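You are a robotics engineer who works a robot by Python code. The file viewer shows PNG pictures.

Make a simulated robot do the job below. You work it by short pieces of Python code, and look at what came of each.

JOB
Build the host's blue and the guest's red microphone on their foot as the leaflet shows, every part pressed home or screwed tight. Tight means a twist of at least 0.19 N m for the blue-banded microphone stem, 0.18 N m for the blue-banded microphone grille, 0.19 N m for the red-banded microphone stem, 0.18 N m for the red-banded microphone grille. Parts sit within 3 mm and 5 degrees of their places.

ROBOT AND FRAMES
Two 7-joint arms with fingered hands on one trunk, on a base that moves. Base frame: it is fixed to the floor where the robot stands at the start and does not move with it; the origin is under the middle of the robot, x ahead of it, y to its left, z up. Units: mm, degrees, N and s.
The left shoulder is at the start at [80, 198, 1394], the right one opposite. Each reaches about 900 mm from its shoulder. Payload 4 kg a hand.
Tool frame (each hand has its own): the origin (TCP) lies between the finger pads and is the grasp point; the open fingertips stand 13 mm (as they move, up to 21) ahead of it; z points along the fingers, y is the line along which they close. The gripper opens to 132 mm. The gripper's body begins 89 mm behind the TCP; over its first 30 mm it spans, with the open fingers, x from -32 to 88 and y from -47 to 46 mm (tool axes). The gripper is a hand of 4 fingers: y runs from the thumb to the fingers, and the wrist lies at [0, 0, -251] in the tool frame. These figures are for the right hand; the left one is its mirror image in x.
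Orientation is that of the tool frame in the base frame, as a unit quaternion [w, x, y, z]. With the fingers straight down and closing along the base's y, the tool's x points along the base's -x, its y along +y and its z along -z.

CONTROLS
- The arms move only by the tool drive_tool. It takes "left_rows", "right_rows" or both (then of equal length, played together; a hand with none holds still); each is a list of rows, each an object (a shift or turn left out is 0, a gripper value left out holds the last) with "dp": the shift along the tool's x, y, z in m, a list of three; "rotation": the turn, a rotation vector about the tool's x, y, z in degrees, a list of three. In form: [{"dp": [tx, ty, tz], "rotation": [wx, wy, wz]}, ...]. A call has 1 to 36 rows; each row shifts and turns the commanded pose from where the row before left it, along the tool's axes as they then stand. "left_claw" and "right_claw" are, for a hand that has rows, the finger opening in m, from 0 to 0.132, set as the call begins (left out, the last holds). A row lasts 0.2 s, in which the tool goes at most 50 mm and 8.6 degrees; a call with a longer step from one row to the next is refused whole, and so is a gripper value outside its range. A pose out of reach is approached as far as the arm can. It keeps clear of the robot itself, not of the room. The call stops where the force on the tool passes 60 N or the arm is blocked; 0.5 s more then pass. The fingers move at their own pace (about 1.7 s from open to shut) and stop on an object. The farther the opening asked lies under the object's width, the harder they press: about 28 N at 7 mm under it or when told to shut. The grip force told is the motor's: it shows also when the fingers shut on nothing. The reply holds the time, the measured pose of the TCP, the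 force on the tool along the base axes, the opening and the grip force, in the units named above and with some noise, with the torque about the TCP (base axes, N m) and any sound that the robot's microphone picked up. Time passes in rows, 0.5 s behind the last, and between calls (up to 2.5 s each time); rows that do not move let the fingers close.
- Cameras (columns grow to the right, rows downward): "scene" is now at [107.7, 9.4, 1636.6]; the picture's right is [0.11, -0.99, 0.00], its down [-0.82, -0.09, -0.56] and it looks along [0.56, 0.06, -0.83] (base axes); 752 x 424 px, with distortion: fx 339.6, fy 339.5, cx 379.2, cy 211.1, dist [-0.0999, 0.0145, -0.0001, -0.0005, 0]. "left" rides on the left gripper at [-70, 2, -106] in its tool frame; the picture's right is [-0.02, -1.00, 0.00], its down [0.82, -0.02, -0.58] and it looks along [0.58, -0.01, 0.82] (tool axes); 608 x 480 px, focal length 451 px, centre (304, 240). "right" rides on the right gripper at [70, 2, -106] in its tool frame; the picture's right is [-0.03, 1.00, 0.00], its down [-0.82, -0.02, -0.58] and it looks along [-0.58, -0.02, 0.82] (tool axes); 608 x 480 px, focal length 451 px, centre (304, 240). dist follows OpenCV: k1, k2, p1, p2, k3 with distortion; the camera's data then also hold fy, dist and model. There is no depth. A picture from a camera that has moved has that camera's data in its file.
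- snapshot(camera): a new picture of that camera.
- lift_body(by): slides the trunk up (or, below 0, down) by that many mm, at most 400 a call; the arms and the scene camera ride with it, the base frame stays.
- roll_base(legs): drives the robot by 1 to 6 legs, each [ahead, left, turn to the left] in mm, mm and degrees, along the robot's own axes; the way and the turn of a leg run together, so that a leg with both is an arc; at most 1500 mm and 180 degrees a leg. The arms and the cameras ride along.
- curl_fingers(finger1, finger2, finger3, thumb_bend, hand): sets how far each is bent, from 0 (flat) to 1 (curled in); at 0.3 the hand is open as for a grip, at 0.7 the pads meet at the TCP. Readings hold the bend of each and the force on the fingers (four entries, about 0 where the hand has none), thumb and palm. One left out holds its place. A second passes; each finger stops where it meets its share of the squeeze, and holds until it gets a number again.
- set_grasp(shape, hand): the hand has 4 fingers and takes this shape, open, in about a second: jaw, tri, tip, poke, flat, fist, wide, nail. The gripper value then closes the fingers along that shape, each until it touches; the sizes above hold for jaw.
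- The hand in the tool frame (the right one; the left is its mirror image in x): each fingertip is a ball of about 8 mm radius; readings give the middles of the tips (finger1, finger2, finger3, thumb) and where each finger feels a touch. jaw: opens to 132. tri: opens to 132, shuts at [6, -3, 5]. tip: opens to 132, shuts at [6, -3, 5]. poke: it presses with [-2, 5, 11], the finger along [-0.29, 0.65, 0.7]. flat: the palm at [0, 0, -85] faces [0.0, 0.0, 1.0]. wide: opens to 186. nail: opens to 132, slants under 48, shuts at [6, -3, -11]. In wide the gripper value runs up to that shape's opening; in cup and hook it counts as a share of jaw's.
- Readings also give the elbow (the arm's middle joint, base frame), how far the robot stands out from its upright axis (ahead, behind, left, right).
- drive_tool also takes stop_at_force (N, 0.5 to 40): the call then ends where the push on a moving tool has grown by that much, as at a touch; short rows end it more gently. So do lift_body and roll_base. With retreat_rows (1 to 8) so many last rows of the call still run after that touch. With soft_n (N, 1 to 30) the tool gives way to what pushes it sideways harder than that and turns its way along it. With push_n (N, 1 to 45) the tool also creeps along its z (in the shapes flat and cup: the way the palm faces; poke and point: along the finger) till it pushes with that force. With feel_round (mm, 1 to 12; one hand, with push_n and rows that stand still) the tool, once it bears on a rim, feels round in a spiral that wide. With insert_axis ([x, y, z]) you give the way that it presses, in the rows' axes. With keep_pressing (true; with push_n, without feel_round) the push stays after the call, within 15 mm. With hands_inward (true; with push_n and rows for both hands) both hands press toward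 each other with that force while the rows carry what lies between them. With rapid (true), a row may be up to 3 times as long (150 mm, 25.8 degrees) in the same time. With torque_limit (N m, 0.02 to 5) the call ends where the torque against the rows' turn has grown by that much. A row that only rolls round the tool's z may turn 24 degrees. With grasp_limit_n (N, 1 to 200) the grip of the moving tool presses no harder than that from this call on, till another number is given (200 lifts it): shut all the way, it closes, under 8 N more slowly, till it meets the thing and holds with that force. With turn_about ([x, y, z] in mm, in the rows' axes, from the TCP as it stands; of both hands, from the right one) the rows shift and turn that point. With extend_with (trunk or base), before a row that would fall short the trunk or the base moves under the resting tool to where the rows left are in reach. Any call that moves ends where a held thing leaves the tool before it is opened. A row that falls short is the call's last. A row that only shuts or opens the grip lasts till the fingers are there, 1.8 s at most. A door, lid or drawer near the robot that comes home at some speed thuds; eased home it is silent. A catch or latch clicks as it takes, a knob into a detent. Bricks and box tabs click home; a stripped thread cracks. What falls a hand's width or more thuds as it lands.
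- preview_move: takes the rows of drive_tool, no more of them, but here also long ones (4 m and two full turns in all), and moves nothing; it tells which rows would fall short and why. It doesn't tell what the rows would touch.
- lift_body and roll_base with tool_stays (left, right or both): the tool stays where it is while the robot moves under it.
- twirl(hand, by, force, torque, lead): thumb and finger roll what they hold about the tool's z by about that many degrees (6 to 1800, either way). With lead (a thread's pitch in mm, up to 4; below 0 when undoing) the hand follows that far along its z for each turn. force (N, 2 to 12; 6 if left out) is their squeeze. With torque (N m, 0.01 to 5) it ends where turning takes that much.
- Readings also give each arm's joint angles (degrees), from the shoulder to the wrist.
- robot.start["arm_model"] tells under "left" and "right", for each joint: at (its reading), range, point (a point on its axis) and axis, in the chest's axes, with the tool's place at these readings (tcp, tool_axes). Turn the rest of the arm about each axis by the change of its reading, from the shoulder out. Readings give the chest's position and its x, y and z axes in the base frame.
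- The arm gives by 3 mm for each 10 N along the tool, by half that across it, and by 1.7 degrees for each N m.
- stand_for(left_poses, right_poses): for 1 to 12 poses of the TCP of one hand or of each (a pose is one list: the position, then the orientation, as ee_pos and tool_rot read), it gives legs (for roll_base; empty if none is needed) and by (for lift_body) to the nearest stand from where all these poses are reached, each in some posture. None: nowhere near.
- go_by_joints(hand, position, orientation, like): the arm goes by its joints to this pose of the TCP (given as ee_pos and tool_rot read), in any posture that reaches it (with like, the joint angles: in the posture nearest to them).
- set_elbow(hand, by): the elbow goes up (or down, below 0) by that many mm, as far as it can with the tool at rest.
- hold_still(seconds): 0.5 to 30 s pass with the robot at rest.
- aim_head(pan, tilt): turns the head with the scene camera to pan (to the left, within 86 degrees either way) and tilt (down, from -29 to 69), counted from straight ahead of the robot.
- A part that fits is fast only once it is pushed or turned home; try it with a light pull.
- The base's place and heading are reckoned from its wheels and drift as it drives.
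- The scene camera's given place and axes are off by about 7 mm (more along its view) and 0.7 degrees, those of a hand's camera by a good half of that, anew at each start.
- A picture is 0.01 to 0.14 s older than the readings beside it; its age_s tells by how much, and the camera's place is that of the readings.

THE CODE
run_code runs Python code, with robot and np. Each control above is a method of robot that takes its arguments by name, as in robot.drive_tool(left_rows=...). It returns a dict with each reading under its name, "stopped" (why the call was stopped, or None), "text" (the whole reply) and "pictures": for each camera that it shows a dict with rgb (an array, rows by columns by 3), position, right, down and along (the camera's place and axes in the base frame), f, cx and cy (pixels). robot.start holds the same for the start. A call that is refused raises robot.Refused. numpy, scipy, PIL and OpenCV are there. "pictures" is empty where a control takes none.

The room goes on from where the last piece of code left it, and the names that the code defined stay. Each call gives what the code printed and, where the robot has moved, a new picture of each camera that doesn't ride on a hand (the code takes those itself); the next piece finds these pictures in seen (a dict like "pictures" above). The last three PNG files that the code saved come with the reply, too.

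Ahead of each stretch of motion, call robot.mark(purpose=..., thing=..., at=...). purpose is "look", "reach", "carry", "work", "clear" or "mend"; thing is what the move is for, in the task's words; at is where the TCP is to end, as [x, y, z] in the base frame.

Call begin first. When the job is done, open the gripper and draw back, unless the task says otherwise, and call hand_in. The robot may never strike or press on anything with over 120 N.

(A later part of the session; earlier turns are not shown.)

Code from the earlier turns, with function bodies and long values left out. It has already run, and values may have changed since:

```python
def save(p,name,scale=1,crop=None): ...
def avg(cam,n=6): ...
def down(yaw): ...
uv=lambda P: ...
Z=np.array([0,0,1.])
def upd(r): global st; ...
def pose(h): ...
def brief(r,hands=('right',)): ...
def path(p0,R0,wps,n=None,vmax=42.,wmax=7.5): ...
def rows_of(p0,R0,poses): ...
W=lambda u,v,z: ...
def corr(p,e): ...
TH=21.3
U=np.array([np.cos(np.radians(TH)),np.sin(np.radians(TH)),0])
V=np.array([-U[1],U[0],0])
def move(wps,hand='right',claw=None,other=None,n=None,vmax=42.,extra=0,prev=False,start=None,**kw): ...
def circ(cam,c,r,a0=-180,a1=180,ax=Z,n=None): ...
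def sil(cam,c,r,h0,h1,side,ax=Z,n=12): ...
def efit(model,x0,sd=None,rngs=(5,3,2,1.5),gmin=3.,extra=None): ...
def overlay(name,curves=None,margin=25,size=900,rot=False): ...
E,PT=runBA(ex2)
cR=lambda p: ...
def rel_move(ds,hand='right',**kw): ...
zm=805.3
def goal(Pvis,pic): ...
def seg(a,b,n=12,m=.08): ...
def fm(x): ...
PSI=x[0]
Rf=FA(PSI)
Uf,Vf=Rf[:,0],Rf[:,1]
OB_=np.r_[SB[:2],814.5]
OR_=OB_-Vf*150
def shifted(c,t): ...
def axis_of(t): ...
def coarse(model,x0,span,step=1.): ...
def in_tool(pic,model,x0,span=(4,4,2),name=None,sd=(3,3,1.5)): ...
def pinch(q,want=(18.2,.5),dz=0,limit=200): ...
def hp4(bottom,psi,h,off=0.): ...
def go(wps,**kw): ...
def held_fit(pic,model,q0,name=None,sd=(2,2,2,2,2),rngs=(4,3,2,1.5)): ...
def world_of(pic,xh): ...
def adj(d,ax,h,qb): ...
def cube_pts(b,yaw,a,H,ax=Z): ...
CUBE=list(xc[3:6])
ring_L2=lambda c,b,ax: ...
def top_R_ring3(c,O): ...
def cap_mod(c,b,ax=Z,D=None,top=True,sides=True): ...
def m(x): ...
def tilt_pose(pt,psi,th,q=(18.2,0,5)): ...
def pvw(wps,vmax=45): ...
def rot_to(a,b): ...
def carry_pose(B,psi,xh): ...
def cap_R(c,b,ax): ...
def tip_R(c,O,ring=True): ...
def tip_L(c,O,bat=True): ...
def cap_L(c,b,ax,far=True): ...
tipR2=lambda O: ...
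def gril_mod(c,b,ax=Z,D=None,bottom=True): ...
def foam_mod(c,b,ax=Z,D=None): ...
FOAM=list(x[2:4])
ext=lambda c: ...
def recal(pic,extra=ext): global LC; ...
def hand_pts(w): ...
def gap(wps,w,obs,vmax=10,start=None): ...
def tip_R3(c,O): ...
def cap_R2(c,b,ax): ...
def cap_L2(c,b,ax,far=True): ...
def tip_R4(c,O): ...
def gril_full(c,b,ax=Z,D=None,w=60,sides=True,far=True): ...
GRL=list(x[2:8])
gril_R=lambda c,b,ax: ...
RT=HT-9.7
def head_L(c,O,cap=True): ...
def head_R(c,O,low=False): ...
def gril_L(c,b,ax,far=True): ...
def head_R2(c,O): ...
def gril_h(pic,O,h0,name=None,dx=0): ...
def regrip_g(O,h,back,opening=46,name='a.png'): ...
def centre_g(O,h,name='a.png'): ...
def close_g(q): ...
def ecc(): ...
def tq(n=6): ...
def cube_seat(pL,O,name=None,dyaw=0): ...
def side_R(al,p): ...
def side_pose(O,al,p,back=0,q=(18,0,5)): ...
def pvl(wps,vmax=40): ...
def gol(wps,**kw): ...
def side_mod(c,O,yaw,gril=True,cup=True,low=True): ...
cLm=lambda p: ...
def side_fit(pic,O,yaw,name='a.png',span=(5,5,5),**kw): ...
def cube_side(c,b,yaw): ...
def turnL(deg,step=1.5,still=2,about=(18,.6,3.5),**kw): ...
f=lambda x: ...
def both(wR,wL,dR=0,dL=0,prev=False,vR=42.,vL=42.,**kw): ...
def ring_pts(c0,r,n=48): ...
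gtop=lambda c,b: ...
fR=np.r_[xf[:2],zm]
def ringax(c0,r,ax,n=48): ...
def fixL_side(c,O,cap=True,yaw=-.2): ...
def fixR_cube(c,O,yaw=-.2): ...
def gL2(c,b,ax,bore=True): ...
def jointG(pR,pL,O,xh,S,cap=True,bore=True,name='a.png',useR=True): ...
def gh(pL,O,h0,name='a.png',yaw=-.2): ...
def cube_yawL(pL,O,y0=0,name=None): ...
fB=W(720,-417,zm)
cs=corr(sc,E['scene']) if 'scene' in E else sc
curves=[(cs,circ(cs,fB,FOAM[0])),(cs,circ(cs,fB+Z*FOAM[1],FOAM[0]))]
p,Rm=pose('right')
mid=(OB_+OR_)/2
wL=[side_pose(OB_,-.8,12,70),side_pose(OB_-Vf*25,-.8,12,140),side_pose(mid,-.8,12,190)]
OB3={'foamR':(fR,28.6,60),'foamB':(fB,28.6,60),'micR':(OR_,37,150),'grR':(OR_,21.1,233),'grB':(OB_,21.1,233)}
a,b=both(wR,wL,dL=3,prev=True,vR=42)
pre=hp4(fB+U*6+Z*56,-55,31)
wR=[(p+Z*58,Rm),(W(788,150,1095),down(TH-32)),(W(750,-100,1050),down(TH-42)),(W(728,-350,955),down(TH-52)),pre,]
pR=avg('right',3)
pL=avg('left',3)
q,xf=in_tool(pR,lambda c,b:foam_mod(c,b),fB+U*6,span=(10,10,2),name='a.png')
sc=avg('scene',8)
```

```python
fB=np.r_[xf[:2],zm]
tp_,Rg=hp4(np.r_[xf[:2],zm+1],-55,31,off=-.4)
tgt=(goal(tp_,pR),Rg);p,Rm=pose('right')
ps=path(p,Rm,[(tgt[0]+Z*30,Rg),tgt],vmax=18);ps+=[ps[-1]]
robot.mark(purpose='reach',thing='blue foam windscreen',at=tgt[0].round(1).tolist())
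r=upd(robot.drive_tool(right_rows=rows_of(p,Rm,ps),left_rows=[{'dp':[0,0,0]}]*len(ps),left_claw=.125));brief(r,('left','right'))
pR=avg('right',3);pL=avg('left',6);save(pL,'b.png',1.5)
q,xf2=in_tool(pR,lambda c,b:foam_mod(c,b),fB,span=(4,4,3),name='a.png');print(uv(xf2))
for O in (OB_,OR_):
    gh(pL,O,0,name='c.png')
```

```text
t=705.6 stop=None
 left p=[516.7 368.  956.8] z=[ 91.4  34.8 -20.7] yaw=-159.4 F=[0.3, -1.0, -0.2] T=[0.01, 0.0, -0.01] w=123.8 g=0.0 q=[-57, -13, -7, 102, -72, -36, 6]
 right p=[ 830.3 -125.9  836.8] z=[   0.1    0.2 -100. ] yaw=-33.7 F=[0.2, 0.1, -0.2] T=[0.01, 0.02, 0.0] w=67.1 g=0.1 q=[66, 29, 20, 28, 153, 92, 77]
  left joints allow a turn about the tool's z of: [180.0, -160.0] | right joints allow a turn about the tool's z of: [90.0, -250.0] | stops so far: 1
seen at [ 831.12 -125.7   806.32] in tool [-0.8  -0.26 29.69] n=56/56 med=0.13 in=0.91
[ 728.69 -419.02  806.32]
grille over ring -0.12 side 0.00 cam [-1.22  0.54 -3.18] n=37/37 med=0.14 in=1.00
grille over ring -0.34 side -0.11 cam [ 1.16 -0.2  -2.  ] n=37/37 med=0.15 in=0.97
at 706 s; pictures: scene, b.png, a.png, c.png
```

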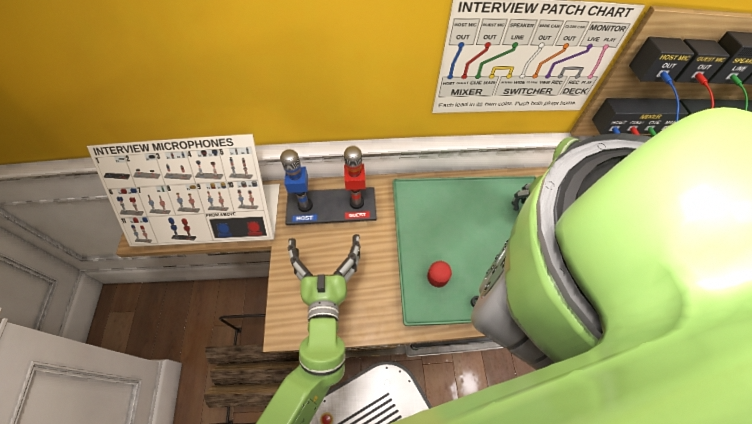

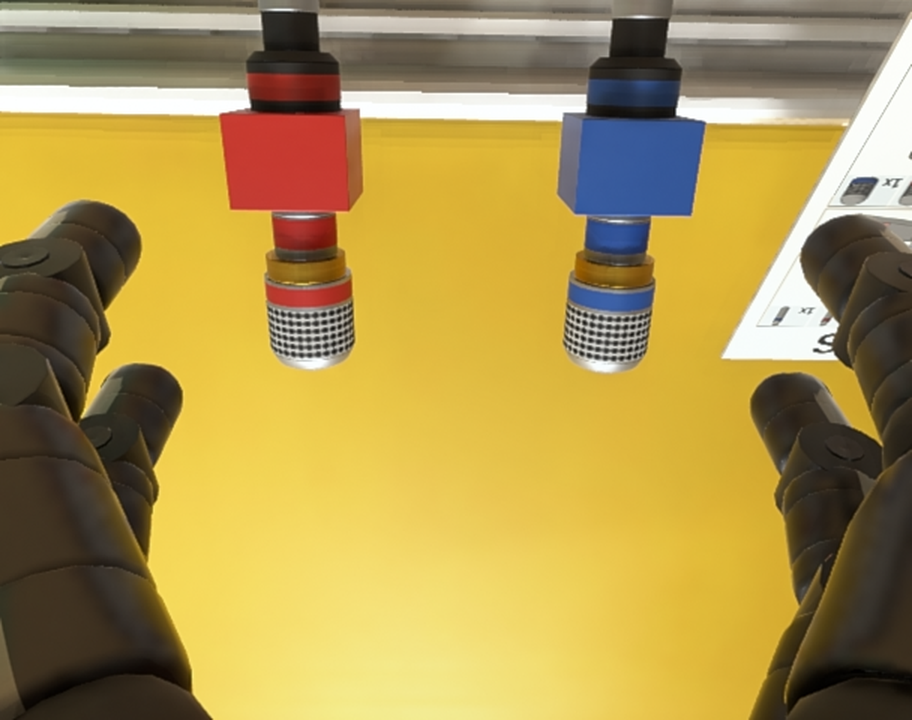

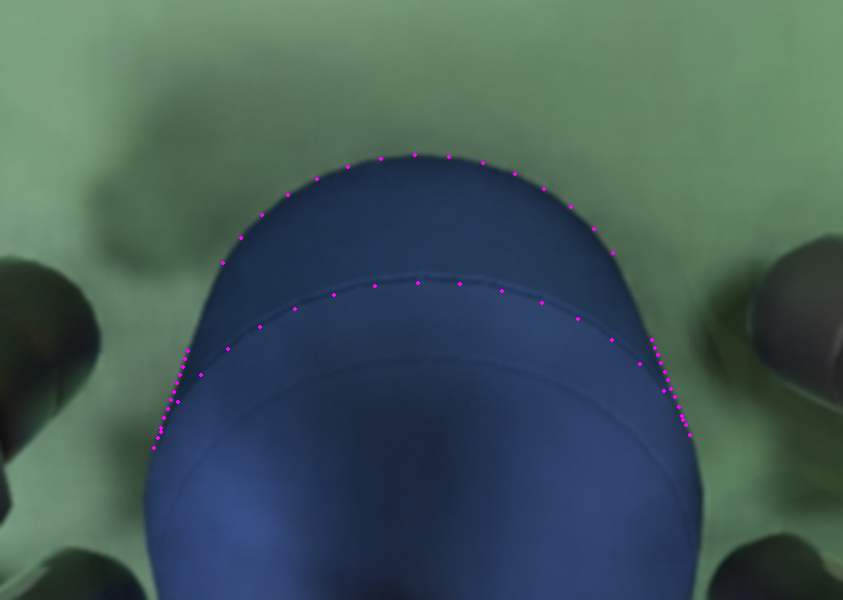

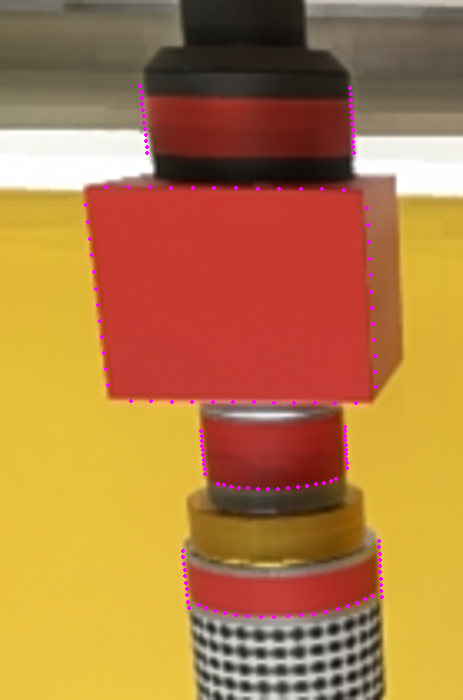

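```python
r=pinch(q,want=(-.4,.3),limit=14);print(r.get('right_touch'))
pR=avg('right',3);save(pR,'b.png',1.3)
def foam_R(c,b,ax):
    r_,hc=FOAM;return [(c,circ(c,b,r_,-22,22,ax=ax,n=12)),(c,circ(c,b+ax*hc,r_,-25,25,ax=ax,n=12))]+[(c,circ(c,b+ax*hc,r_,s*75,s*100,ax=ax,n=8)) for s in(1,-1)]
xh=held_fit(pR,foam_R,[-.4,.3,29.7],name='a.png',sd=(2,2,1,1,1))
```

```text
t=708.4 stop=None
 right p=[ 830.6 -126.   835. ] z=[   0.2    0.1 -100. ] yaw=-33.8 F=[-0.2, -1.0, -0.7] T=[0.0, 0.01, 0.0] w=42.4 g=13.6 q=[66, 29, 19, 28, 153, 91, 77]
  right joints allow a turn about the tool's z of: [90.0, -250.0] | stops so far: 1
  ff [12.8, 12.2, 11.6, 0.1, 11.1, 0.0] [[17.8, 28.6, 5.7], [-17.9, 28.1, 5.4], [-18.6, -28.3, 4.3], [19.0, -28.0, 5.1]]
[[15.1, 25.8, 5.2], [-15.0, 24.9, 4.8], [-14.9, -24.8, 4.8], [15.0, -25.2, 5.2]]
held: bottom in tool [-0.95 -0.04 29.99] lean of top to tool x,y [0.9  0.17] n=38/40 med=0.14 in=0.95
at 708 s; pictures: scene, b.png, a.png
```

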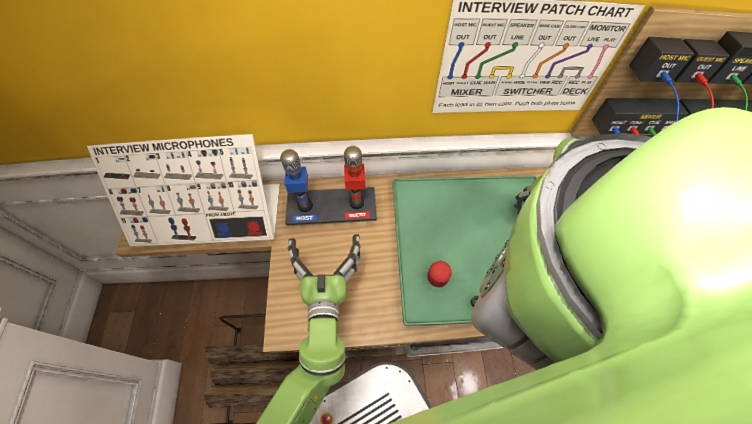

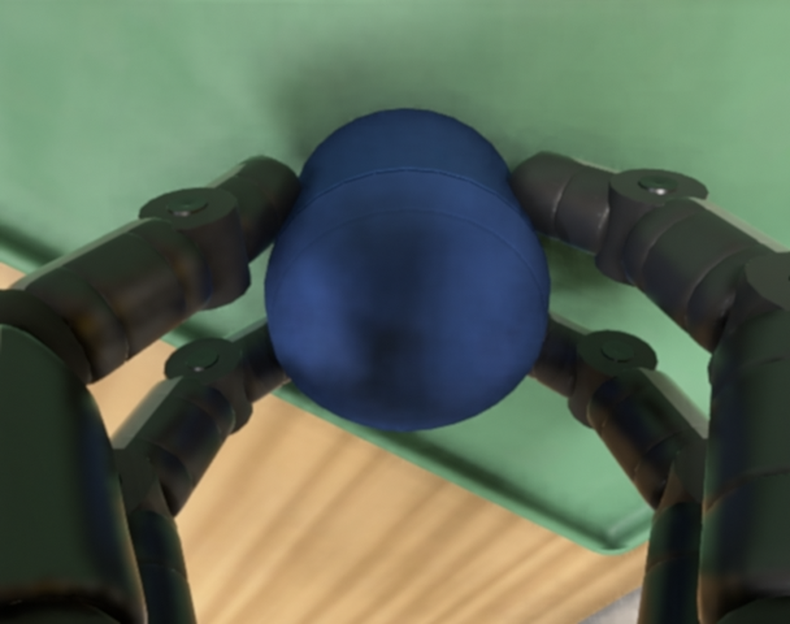

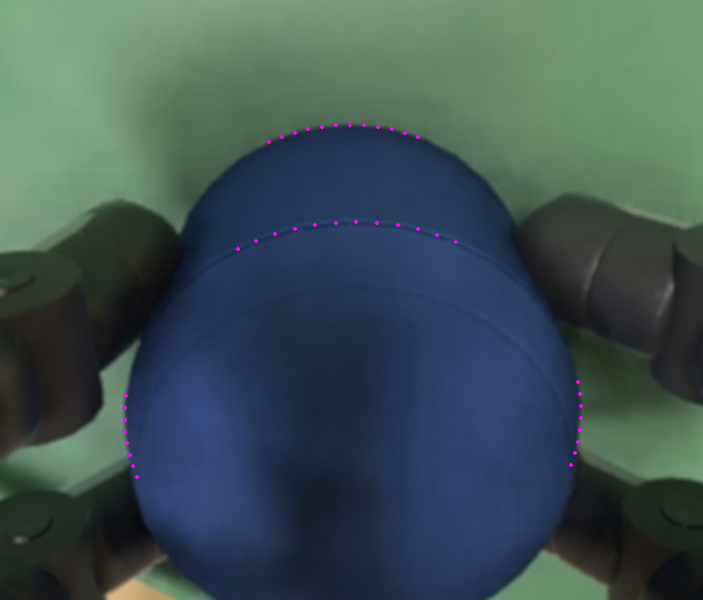

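```python
xh=np.array([-.5,.1,30,0,0]);GT=RT+50
ws=[carry_pose(fB+Z*24+V*3,-55,xh),carry_pose(W(730,-330,zm+115),-55,xh),carry_pose(W(738,-110,1040),-55,xh),carry_pose(W(755,90,1076),-55,xh),carry_pose(W(803,207,1070),-55,xh),carry_pose(OB_+Z*(GT+8),-55,xh)]
print(gap(ws,45,{k:OB3[k] for k in('foamR','micR','grR','grB')}))
robot.mark(purpose='carry',thing='blue foam windscreen',at=ws[-1][0].round(1).tolist())
r=go(ws,vmax=40,extra=1);print(r['right_finger forces'])
pR=avg('right',3);pL=avg('left',6);save(pR,'a.png',1.4);save(pL,'b.png',5,crop=(335,130,485,330))
```

```text
{'foamR': np.float64(190.6), 'micR': np.float64(124.3), 'grR': np.float64(45.0), 'grB': np.float64(27.2)}
t=714.0 stop=None
 right p=[ 675.4  509.4 1087.7] z=[   0.2    0.1 -100. ] yaw=-33.8 F=[-0.5, -0.7, 0.3] T=[0.0, -0.01, 0.01] w=42.4 g=13.8 q=[-7, 33, 43, 32, 128, 138, 125]
  right joints allow a turn about the tool's z of: [60.0, -300.0] | stops so far: 1
[14.8, 15.2, 15.8, 0.1, 15.5, 0.0]
at 714 s; pictures: scene, a.png, b.png
```

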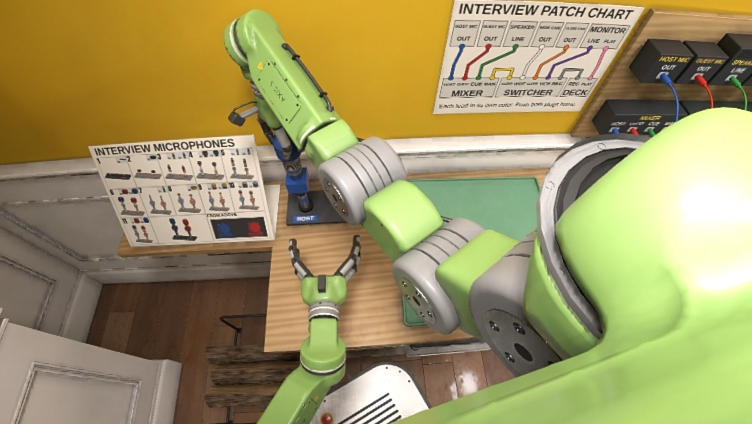

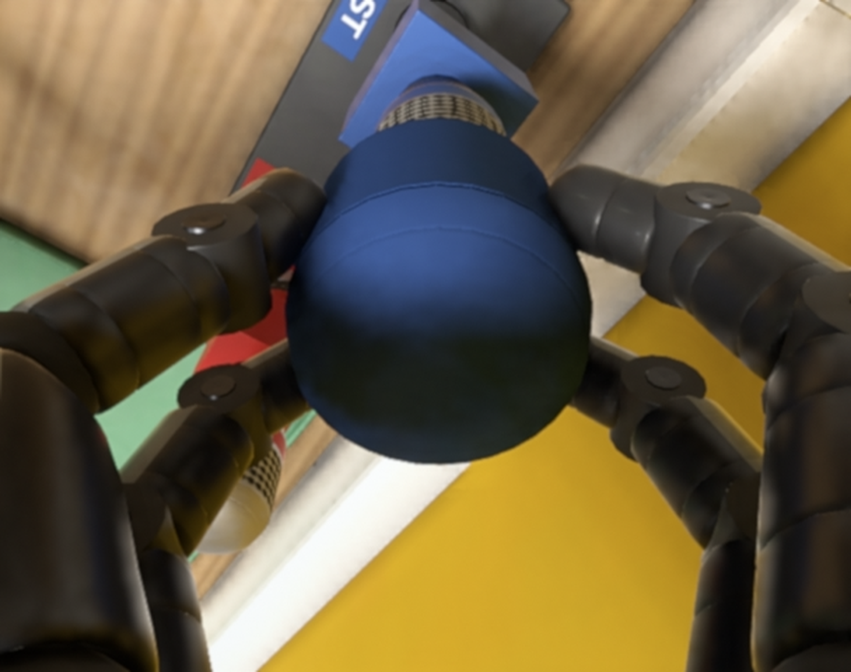

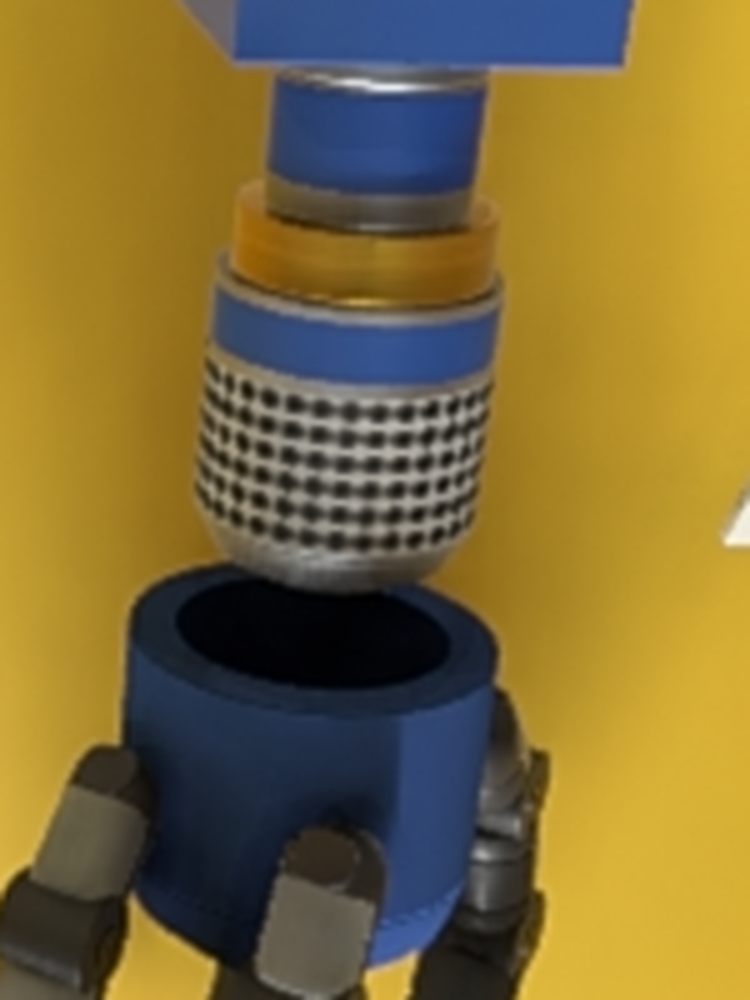

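```python
def fixR_f(c,O,low=False,yaw=-.2):
    a,H,r=CUBE;P=cube_pts(O+Z*108.75,PSI+yaw,a,H);b=O+Z*(RT-.2)
    cp=np.array(c['position'])-O;si=np.sign(cp@Uf);sj=np.sign(cp@Vf)
    o=[(c,seg(P(si,sj,1),P(si,-sj*.7,1))),(c,seg(P(si,sj,1),P(-si*.9,sj,1))),(c,seg(P(si,sj,0),P(-si*.9,sj,0)))]
    if not low: o+=[(c,circ(c,b+Z*GRL[2],GRL[0],-50,50)),(c,circ(c,b+Z*GRL[1],GRL[0],-50,50))]
    return o
def fixL_f(c,O,top=34):
    b=O+Z*(RT-.2);o=fixL_side(c,O,False)
    if top>12: o+=[(c,circ(c,b+Z*GRL[2],GRL[0],-60,60))]
    if top>3: o+=[(c,sil(c,b,GRL[0],1,min(top,10),s,n=16)) for s in(1,-1)]
    return o
def foam_L(c,b,ax,rb,bore=True):
    r_,hc=FOAM
    o=[(c,sil(c,b,r_,1,14,s,ax=ax,n=16)) for s in(1,-1)]+[(c,circ(c,b,r_,-75,75,ax=ax))]+[(c,circ(c,b,r_,s*100,s*125,ax=ax,n=8)) for s in(1,-1)]
    if bore: o+=[(c,circ(c,b,rb,-110,110,ax=ax))]
    return o
def jointF(pR,pL,O,xh,S,top=34,bore=True,low=False,name='a.png'):
    c1,c2=cR(pR),cLm(pL);b0,t0=world_of(pR,xh)
    fl=lambda x:fixL_f(shifted(c2,x),O,top)
    xl=coarse(fl,np.zeros(3),(4,4,4));xl=efit(fl,xl,sd=[4]*3,rngs=(3,2,1.5),gmin=2);print('camL',Rf.T@xl,efit.q)
    fr=lambda x:fixR_f(shifted(c1,x),O,low)
    xr=coarse(fr,np.zeros(3),(3,3,3));xr=efit(fr,xr,sd=[3,3,2],rngs=(3,2,1.5),gmin=1.5);print('camR',Rf.T@xr,efit.q)
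    def m(x):
        a,b=shifted(c1,x[:3]),shifted(c2,x[3:6]);ax=axis_of(x[9:11]);bb=b0+x[:3]+Rf@x[6:9]
        return fixR_f(a,O,low)+fixL_f(b,O,top)+foam_R(a,bb,ax)+foam_L(b,bb,ax,x[11],bore)
    x0=np.r_[xr,xl,0,0,0,t0,21.1]
    x=efit(m,x0,sd=[1.5]*3+[1.5]*3+[.4,.4,.8]+[.7,.7,1],rngs=(4,3,2,1.5),gmin=1.2)
    d=b0+x[:3]+Rf@x[6:9]-S;print('camR',Rf.T@x[:3],'camL',Rf.T@x[3:6],'slip',x[6:9],'| held rel. (u,v,z):',Rf.T@d,'tilt',x[9:11],'tool tilt',t0,'bore',x[11],efit.q);overlay(name,size=800)
    return d,axis_of(x[9:11])
d,ax=jointF(pR,pL,OB_,xh,OB_+Z*(RT-.2))
```

```text
camL [-2.24  0.34 -3.69] n=155/156 med=0.31 in=0.70
camR [-0.68  2.22  4.67] n=63/64 med=0.23 in=0.67
camR [-0.45  1.87  2.48] camL [-1.06  0.73 -3.29] slip [ 0.12 -1.08 -0.31] | held rel. (u,v,z): [-2.09 -0.84 62.3 ] tilt [0.3 0.7] tool tilt [-0.12 -0.07] bore 21.451536231920006 n=328/360 med=0.41 in=0.61
at 714 s; pictures: a.png
```

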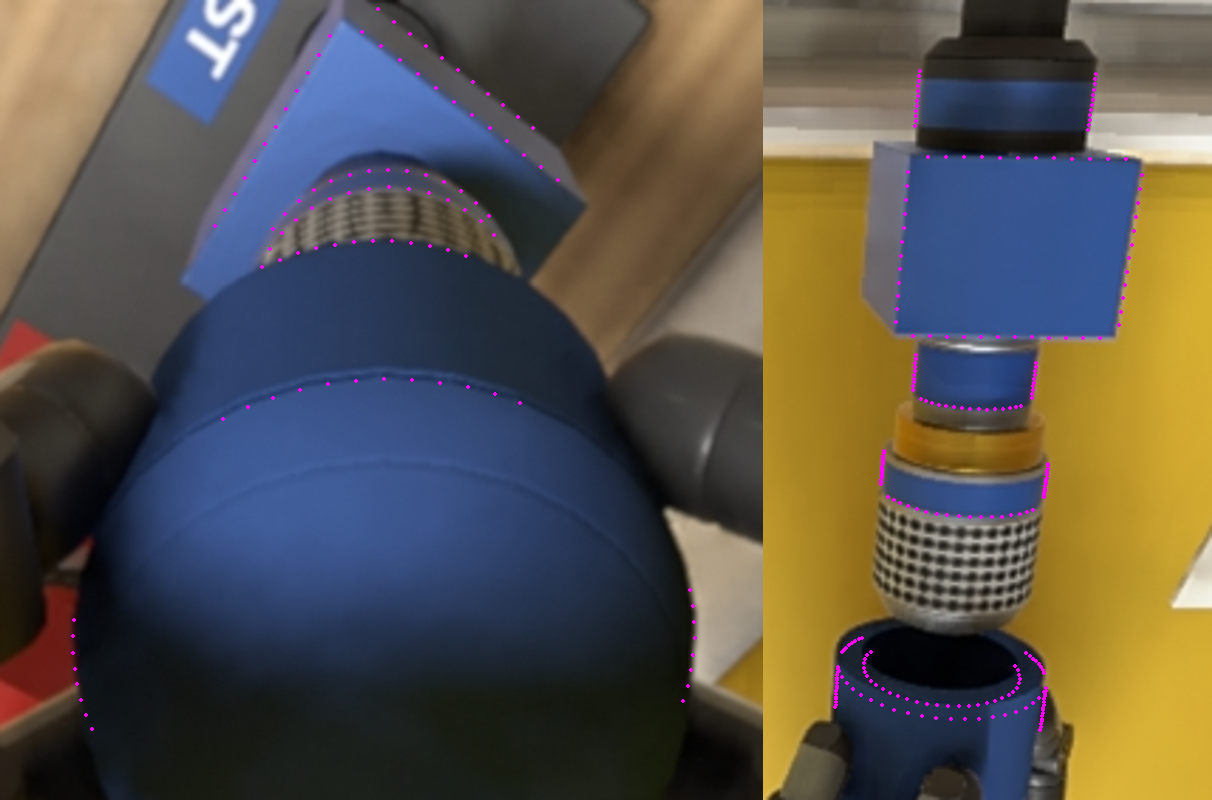

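```python
def jointF(pR,pL,O,xh,S,top=34,bore=True,low=False,name='a.png'):
    c1,c2=cR(pR),cLm(pL);b0,t0=world_of(pR,xh)
    fl=lambda x:fixL_f(shifted(c2,x),O,top)
    xl=coarse(fl,np.zeros(3),(4,4,4));xl=efit(fl,xl,sd=[4]*3,rngs=(3,2,1.5),gmin=2);print('camL',Rf.T@xl,efit.q)
    cl=shifted(c2,xl);ff=lambda x:foam_L(cl,b0+Rf@np.r_[0,x],axis_of(t0),21.4,bore)
    xf=coarse(ff,np.zeros(2),(4,6),.5);xf=efit(ff,xf,sd=[3,3],rngs=(2,1.5),gmin=1.5);print('foam by left',xf,efit.q)
    s0=Rf@np.r_[0,xf]
    fr=lambda x:fixR_f(shifted(c1,x+s0),O,low)
    xr=coarse(fr,np.zeros(3),(3,3,0),.5);xr=efit(fr,xr,sd=[3,3,.5],rngs=(3,2,1.5),gmin=1.5)+s0;print('camR',Rf.T@xr,efit.q)
    def m(x):
        a,b=shifted(c1,x[:3]),shifted(c2,x[3:6]);ax=axis_of(x[9:11]);bb=b0+x[:3]+Rf@x[6:9]
        return fixR_f(a,O,low)+fixL_f(b,O,top)+foam_R(a,bb,ax)+foam_L(b,bb,ax,x[11],bore)
    x0=np.r_[xr,xl,0,0,0,t0,21.4]
    x=efit(m,x0,sd=[1.5]*3+[1.]*3+[.4,.4,.8]+[.7,.7,1],rngs=(3,2,1.5),gmin=1.2)
    d=b0+x[:3]+Rf@x[6:9]-S;print('camR',Rf.T@x[:3],'camL',Rf.T@x[3:6],'slip',x[6:9],'| held rel. (u,v,z):',Rf.T@d,'tilt',x[9:11],'tool tilt',t0,'bore',x[11],efit.q);overlay(name,size=800)
    return d,axis_of(x[9:11])
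d,ax=jointF(pR,pL,OB_,xh,OB_+Z*(RT-.2))
```

```text
camL [-2.24  0.34 -3.69] n=155/156 med=0.31 in=0.70
foam by left [-0.05 -1.57] n=98/100 med=0.21 in=0.83
camR [-0.68  2.22  4.7 ] n=63/64 med=0.23 in=0.67
camR [-0.5   1.99  2.95] camL [-2.61  0.26 -3.8 ] slip [ 0.34 -0.65 -0.23] | held rel. (u,v,z): [-1.91 -0.3  62.85] tilt [-0.16  0.09] tool tilt [-0.12 -0.07] bore 21.697034235933085 n=314/360 med=0.35 in=0.68
at 714 s; pictures: a.png
```

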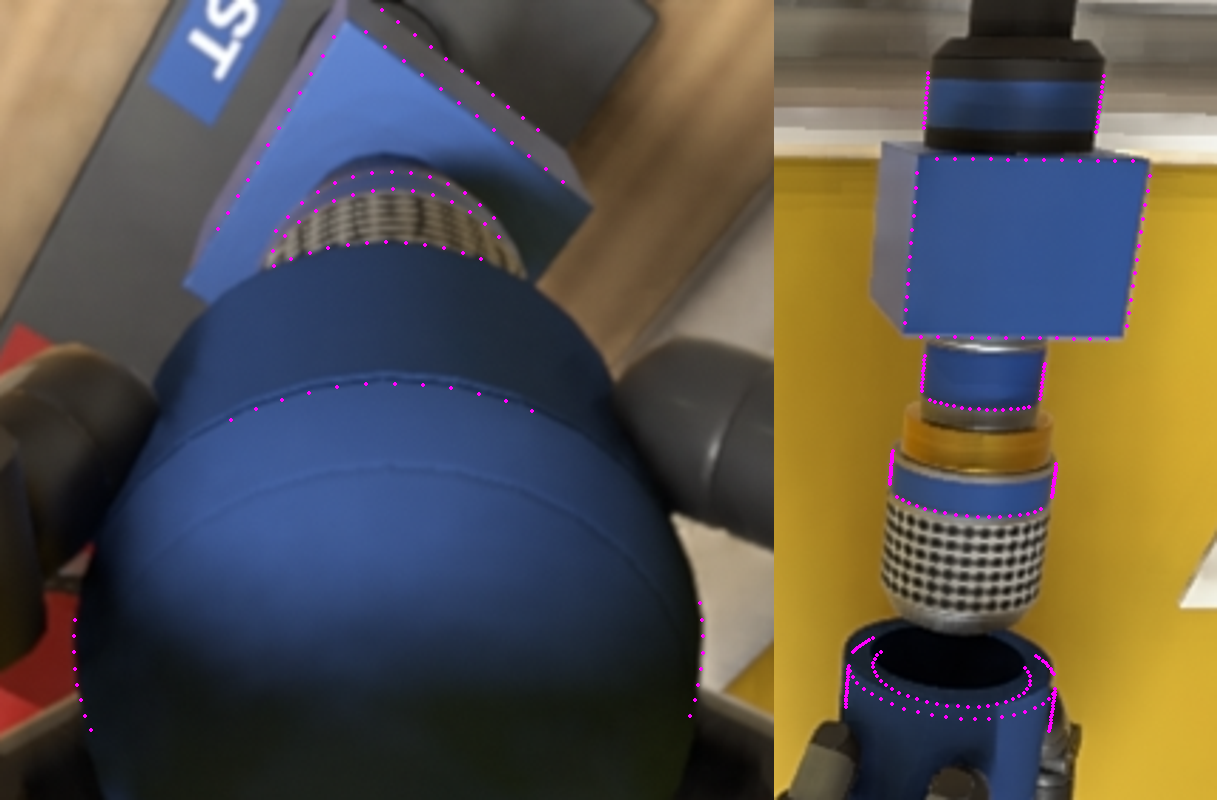

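```python
def jointF(pR,pL,O,xh,S,top=34,bore=True,low=False,name='a.png'):
    c1,c2=cR(pR),cLm(pL);b0,t0=world_of(pR,xh)
    fl=lambda x:fixL_f(shifted(c2,x),O,top)
    xl=coarse(fl,np.zeros(3),(4,4,4));xl=efit(fl,xl,sd=[4]*3,rngs=(3,2,1.5),gmin=2);print('camL',Rf.T@xl,efit.q)
    cl=shifted(c2,xl);du=0
    for it in range(3):
        ff=lambda x:foam_L(cl,b0+Rf@np.r_[du,x[:2]],axis_of(t0),x[2],bore)
        xf=coarse(ff,np.r_[0,0,21.4],(4,6),.5);xf=efit(ff,xf,sd=[3,3,1],rngs=(2,1.5),gmin=1.5);qa=efit.q
        fr=lambda x:fixR_f(shifted(c1,Rf@np.r_[x,xf[1]]),O,low)
        xr=coarse(fr,np.zeros(2),(4,4),.5);xr=efit(fr,xr,sd=[3,3],rngs=(3,2,1.5),gmin=1.5);du=xr[0]
    print('left: dv,dz,bore',xf,qa,'| right: du,dv',xr,efit.q)
    d=b0+Rf@np.r_[xr[0],.65*xf[0]+.35*xr[1],xf[1]]-S;print('held rel. (u,v,z):',Rf.T@d,'tool tilt',t0)
    a=shifted(c1,Rf@np.r_[xr,xf[1]]);overlay(name,fr(xr)+foam_R(a,b0+Rf@np.r_[xr,xf[1]],axis_of(t0))+fl(xl)+ff(xf),size=800)
    return d,axis_of(t0)
d,ax=jointF(pR,pL,OB_,xh,OB_+Z*(RT-.2))
```

```text
camL [-2.24  0.34 -3.69] n=155/156 med=0.31 in=0.70
left: dv,dz,bore [-0.09 -1.7  21.08] n=98/100 med=0.20 in=0.95 | right: du,dv [-0.15  1.53] n=63/64 med=0.24 in=0.86
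held rel. (u,v,z): [-1.91 -1.16 58.44] tool tilt [-0.12 -0.07]
at 714 s; pictures: a.png
```

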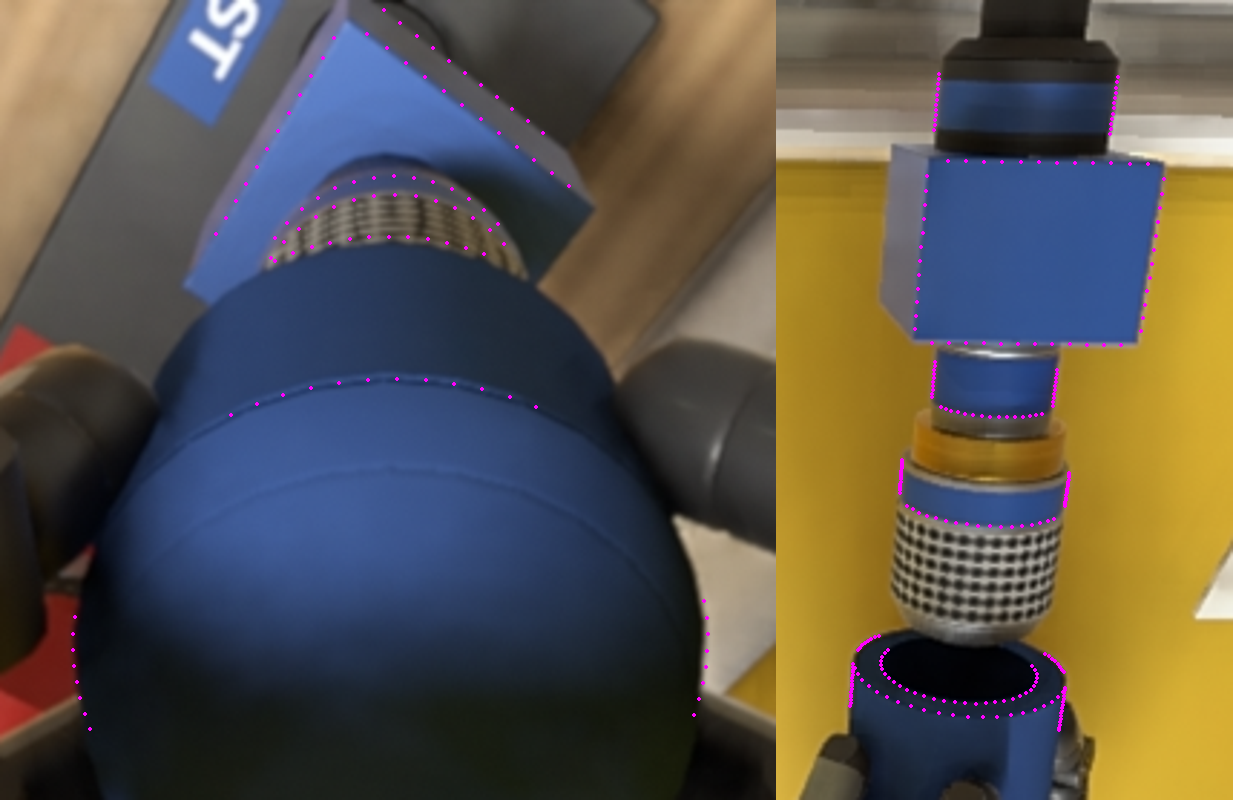

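```python
d2=d-Vf*.3
e1=adj(d2,ax,52,xh[:3]);e2=adj(d2,ax,42,xh[:3]);p,Rm=pose('right')
robot.mark(purpose='carry',thing='blue foam windscreen',at=e2[0].round(1).tolist())
r=move([e1,e2],n=4,extra=1,stop_at_force=3)
pR=avg('right',3);pL=avg('left',6);save(pL,'b.png',6,crop=(345,160,475,300))
d,ax=jointF(pR,pL,OB_,xh,OB_+Z*(RT-.2),bore=False)
```

```text
t=715.6 stop=None
 right p=[ 675.8  512.6 1071.1] z=[   0.2    0.1 -100. ] yaw=-33.8 F=[0.4, 0.4, -0.7] T=[0.0, -0.04, -0.02] w=42.4 g=13.8 q=[-8, 34, 39, 33, 130, 135, 127]
  right joints allow a turn about the tool's z of: [50.0, -310.0] | stops so far: 1
camL [-4.77 -0.46 -4.6 ] n=151/156 med=0.24 in=0.83
left: dv,dz,bore [ 0.91 -0.39 21.4 ] n=68/69 med=0.28 in=0.78 | right: du,dv [2.18 3.03] n=52/64 med=0.17 in=0.83
held rel. (u,v,z): [ 2.84  1.25 42.64] tool tilt [-0.23  0.05]
at 716 s; pictures: scene, b.png, a.png
```

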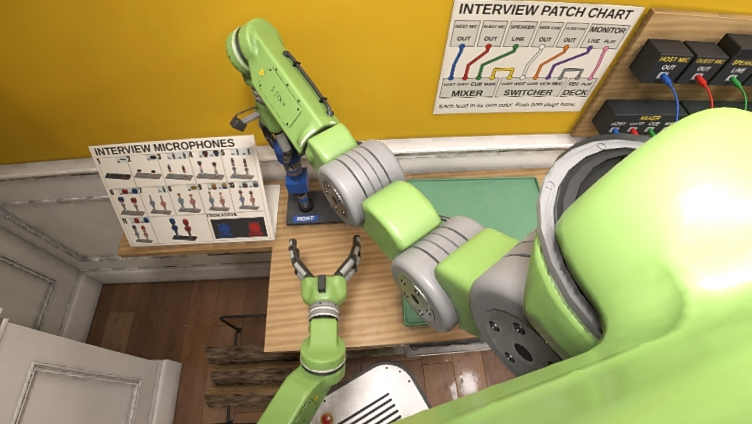

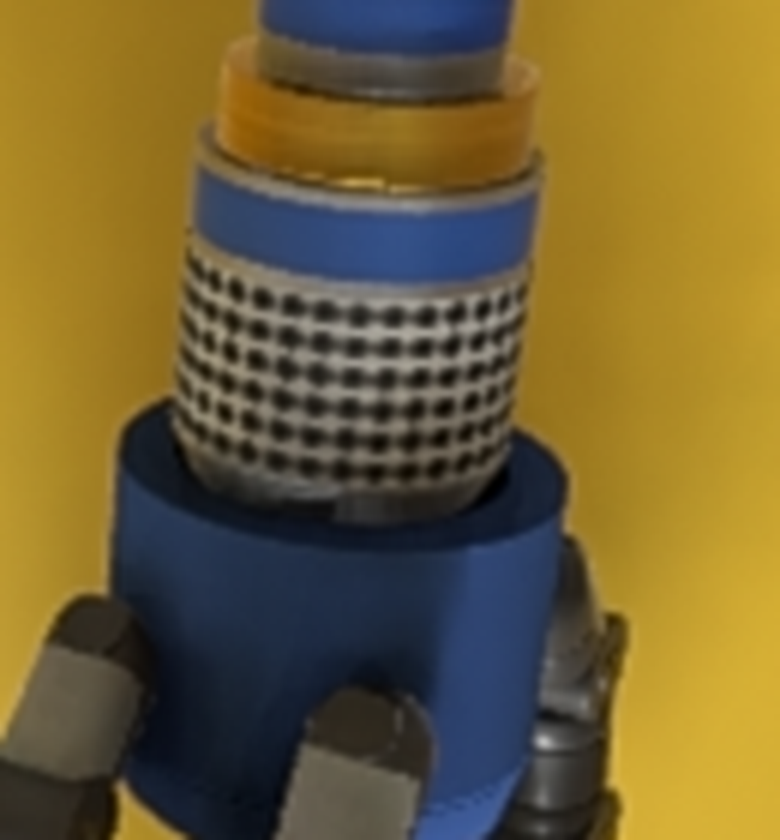

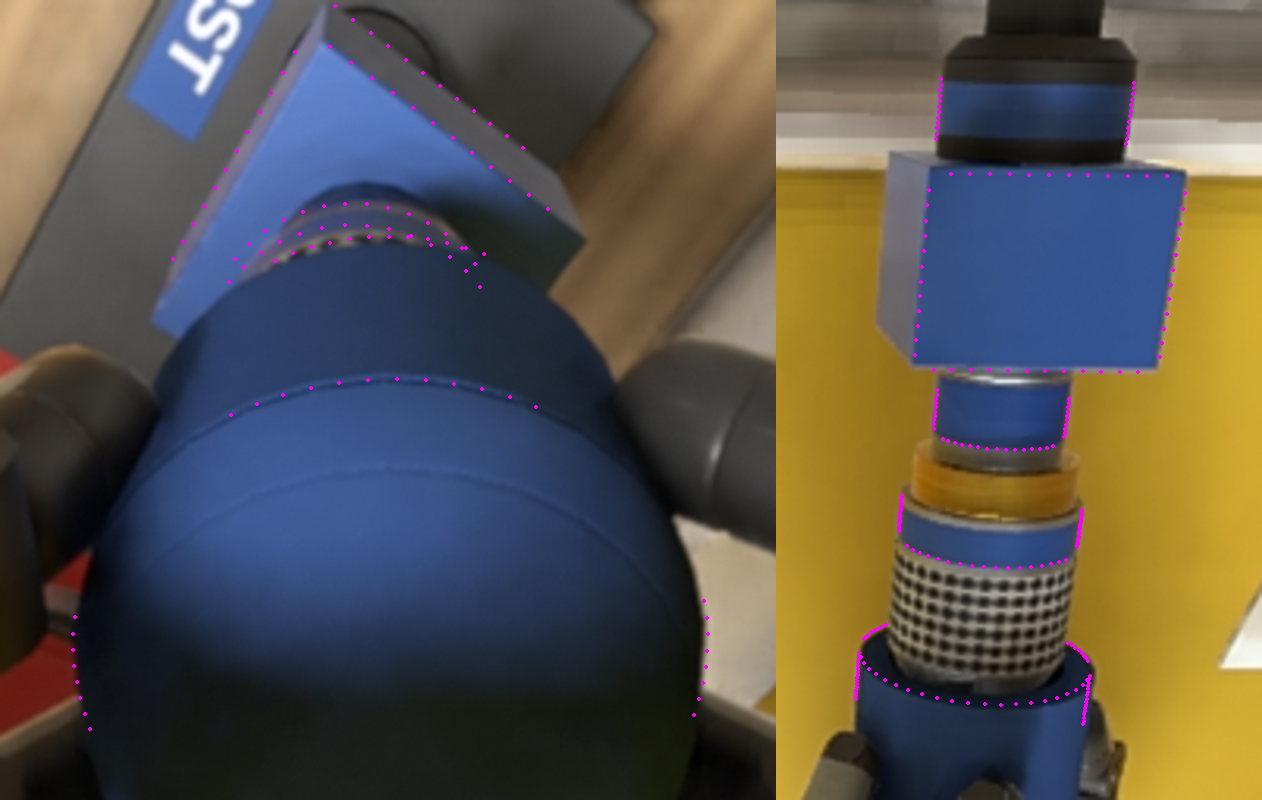

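```python
def fixR_f(c,O,low=False,yaw=-.2):
    a,H,r=CUBE;P=cube_pts(O+Z*108.75,PSI+yaw,a,H);b=O+Z*(RT-.2)
    cp=np.array(c['position'])-O;si=np.sign(cp@Uf);sj=np.sign(cp@Vf)
    o=[(c,seg(P(si,sj,1),P(-si*.9,sj,1))),(c,seg(P(si,sj,0),P(-si*.9,sj,0))),(c,seg(P(si,sj*.8,0),P(si,-sj*.8,0))),(c,seg(P(-si,sj*.95,1),P(-si,sj*.45,1)))]
    if not low: o+=[(c,circ(c,b+Z*GRL[2],GRL[0],-50,50)),(c,circ(c,b+Z*GRL[1],GRL[0],-50,50))]
    return o
d,ax=jointF(pR,pL,OB_,xh,OB_+Z*(RT-.2),bore=False,low=True)
save(pR,'b.png',5,crop=(220,0,410,130))
```

```text
camL [-4.77 -0.46 -4.6 ] n=151/156 med=0.24 in=0.83
left: dv,dz,bore [ 0.92 -0.29 21.4 ] n=68/69 med=0.29 in=0.75 | right: du,dv [0.05 3.03] n=46/48 med=0.14 in=1.00
held rel. (u,v,z): [ 0.72  1.27 42.74] tool tilt [-0.23  0.05]
at 716 s; pictures: a.png, b.png
```

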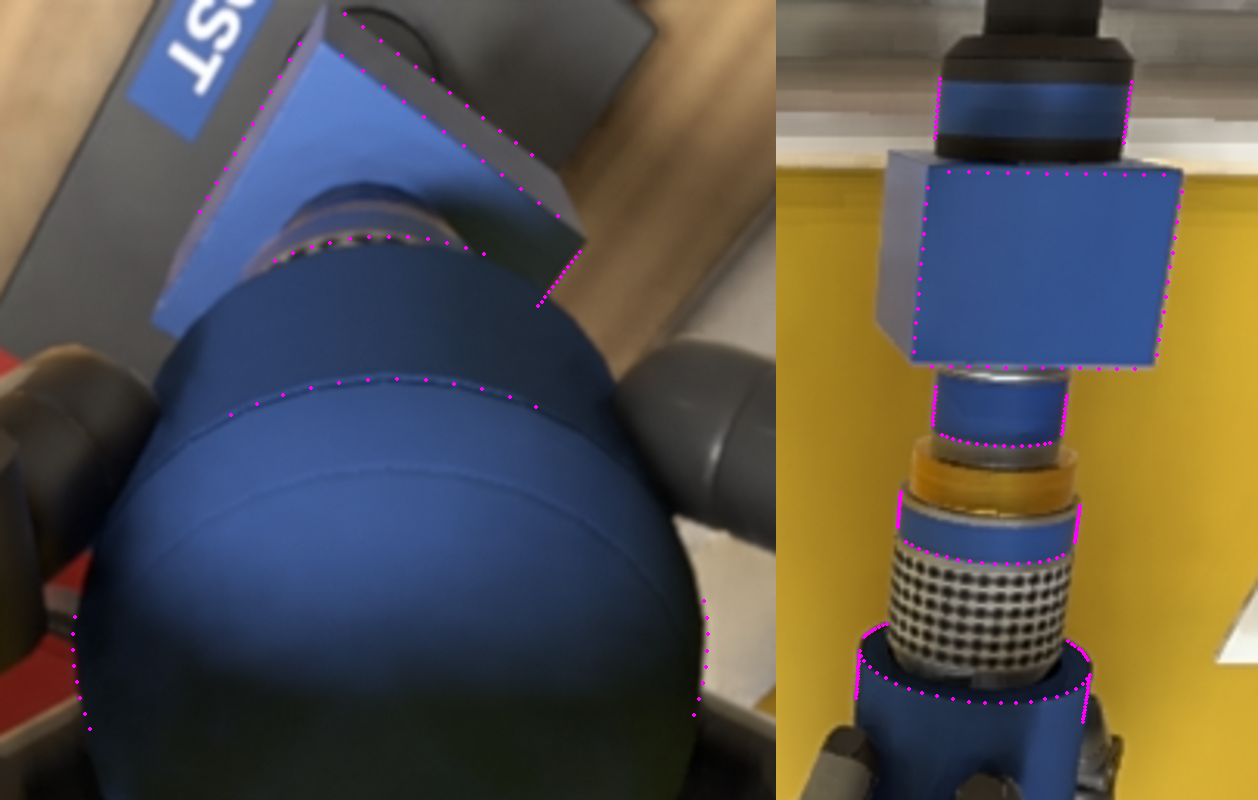

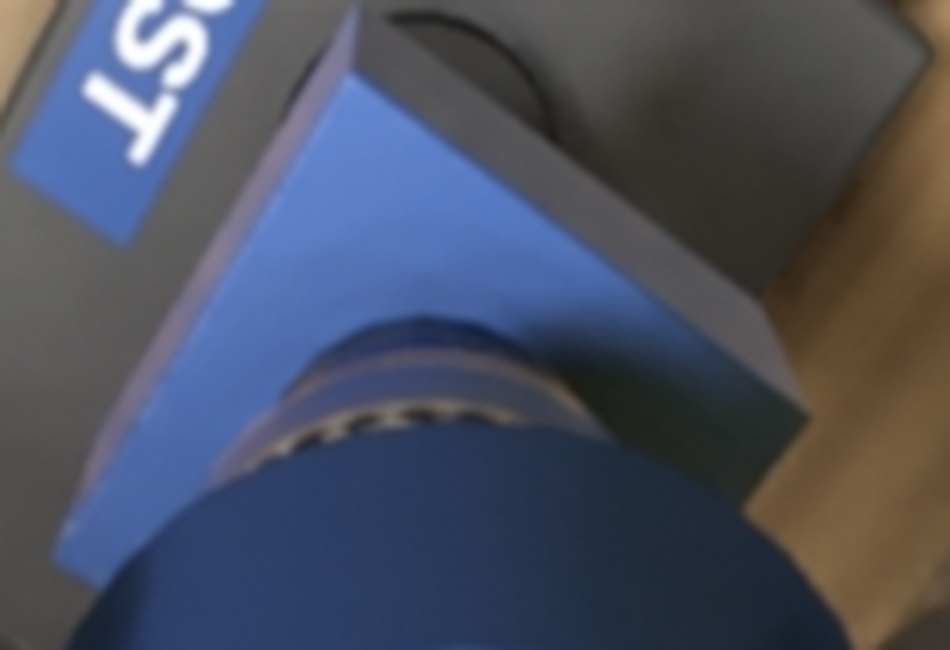

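```python
robot.mark(purpose='work',thing='blue foam windscreen (push it on)',at=[675.6,511.6,1030])
z0=pose('right')[0][2]
r=rel_move([-Uf*.5-Vf*.8-Z*1.5]+[-Z*3.5]*4,stop_at_force=5);print('down',z0-pose('right')[0][2],r['right_finger forces'])
pL=avg('left',4);save(pL,'b.png',6,crop=(345,160,475,300))
```

```text
t=717.1 stop=None
 right p=[ 675.6  511.3 1055.8] z=[   0.2    0.1 -100. ] yaw=-33.8 F=[-0.1, 0.4, -0.9] T=[-0.01, 0.02, -0.01] w=42.4 g=14.2 q=[-7, 33, 37, 34, 131, 132, 129]
  right joints allow a turn about the tool's z of: [50.0, -310.0] | stops so far: 1
down 15.299999999999955 [14.9, 15.1, 15.9, 0.1, 15.4, 0.0]
at 717 s; pictures: scene, b.png
```

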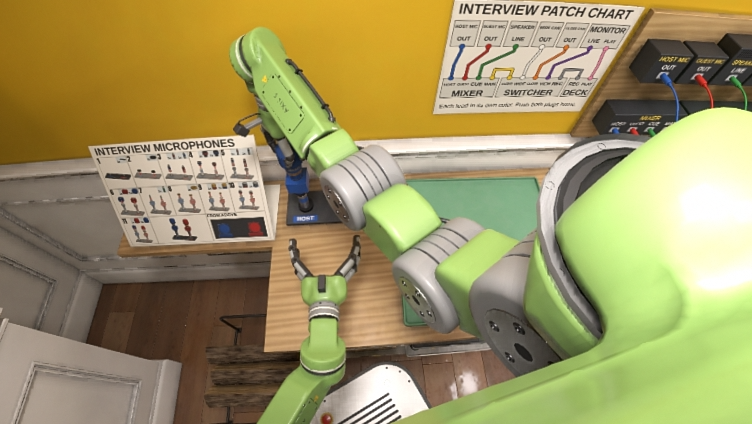

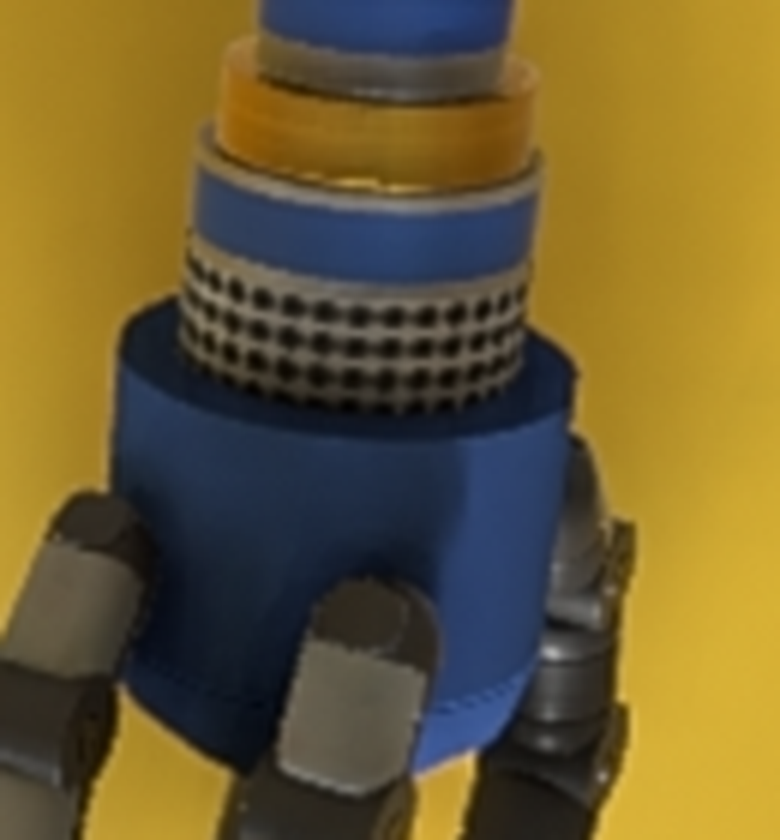

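```python
z0=pose('right')[0][2]
r=rel_move([-Z*4]*3+[-Z*2.5]*9,stop_at_force=5);print('down',z0-pose('right')[0][2],r['right_finger forces'])
pL=avg('left',4);save(pL,'b.png',6,crop=(345,140,475,280))
def fh(pL,O,h0,name='a.png',span=6):
    c2=cLm(pL);fl=lambda x:fixL_side(shifted(c2,x),O,False)
    xl=coarse(fl,np.zeros(3),(4,4,4));xl=efit(fl,xl,sd=[4]*3,rngs=(3,2,1.5),gmin=2);c=shifted(c2,xl)
    m=lambda x:foam_L(c,O+Z*(RT-.2+x[0])+Vf*x[1],Z,21.1,False)
    x=coarse(m,[h0,0],(span,1),.5);x=efit(m,x,sd=[3,1],rngs=(2,1.5),gmin=1.5);print('foam over grille foot %.2f side %.2f'%tuple(x),'cam',Rf.T@xl,efit.q)
    if name: overlay(name,fl(xl)+m(x),size=700)
    return x[0]
fh(pL,OB_,27.4-(z0-pose('right')[0][2]))
```

```text
t=719.0 stop=stopped in row 7 (right hand): the force on the tool changed by as much as was asked; the commanded pose now lies on the row's line, as far along as the tool got
 right p=[ 675.5  511.1 1041.6] z=[   0.2   -0.1 -100. ] yaw=-33.8 F=[-0.1, -1.3, -0.6] T=[-0.05, 0.05, 0.02] w=42.4 g=13.6 q=[-8, 34, 34, 35, 133, 130, 131]
  right joints allow a turn about the tool's z of: [40.0, -310.0] | heard: snap | stops so far: 1 | stopped in row 7 (right hand): the force on the tool changed by as much as was asked; the commanded pose now lies on the row's line, as far along as the tool got
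down 14.200000000000045 [15.2, 15.2, 16.4, 0.0, 15.9, 0.1]
foam over grille foot 12.22 side 0.09 cam [-2.27  0.22 -3.79] n=67/69 med=0.19 in=0.99
at 719 s; pictures: scene, b.png, a.png
```

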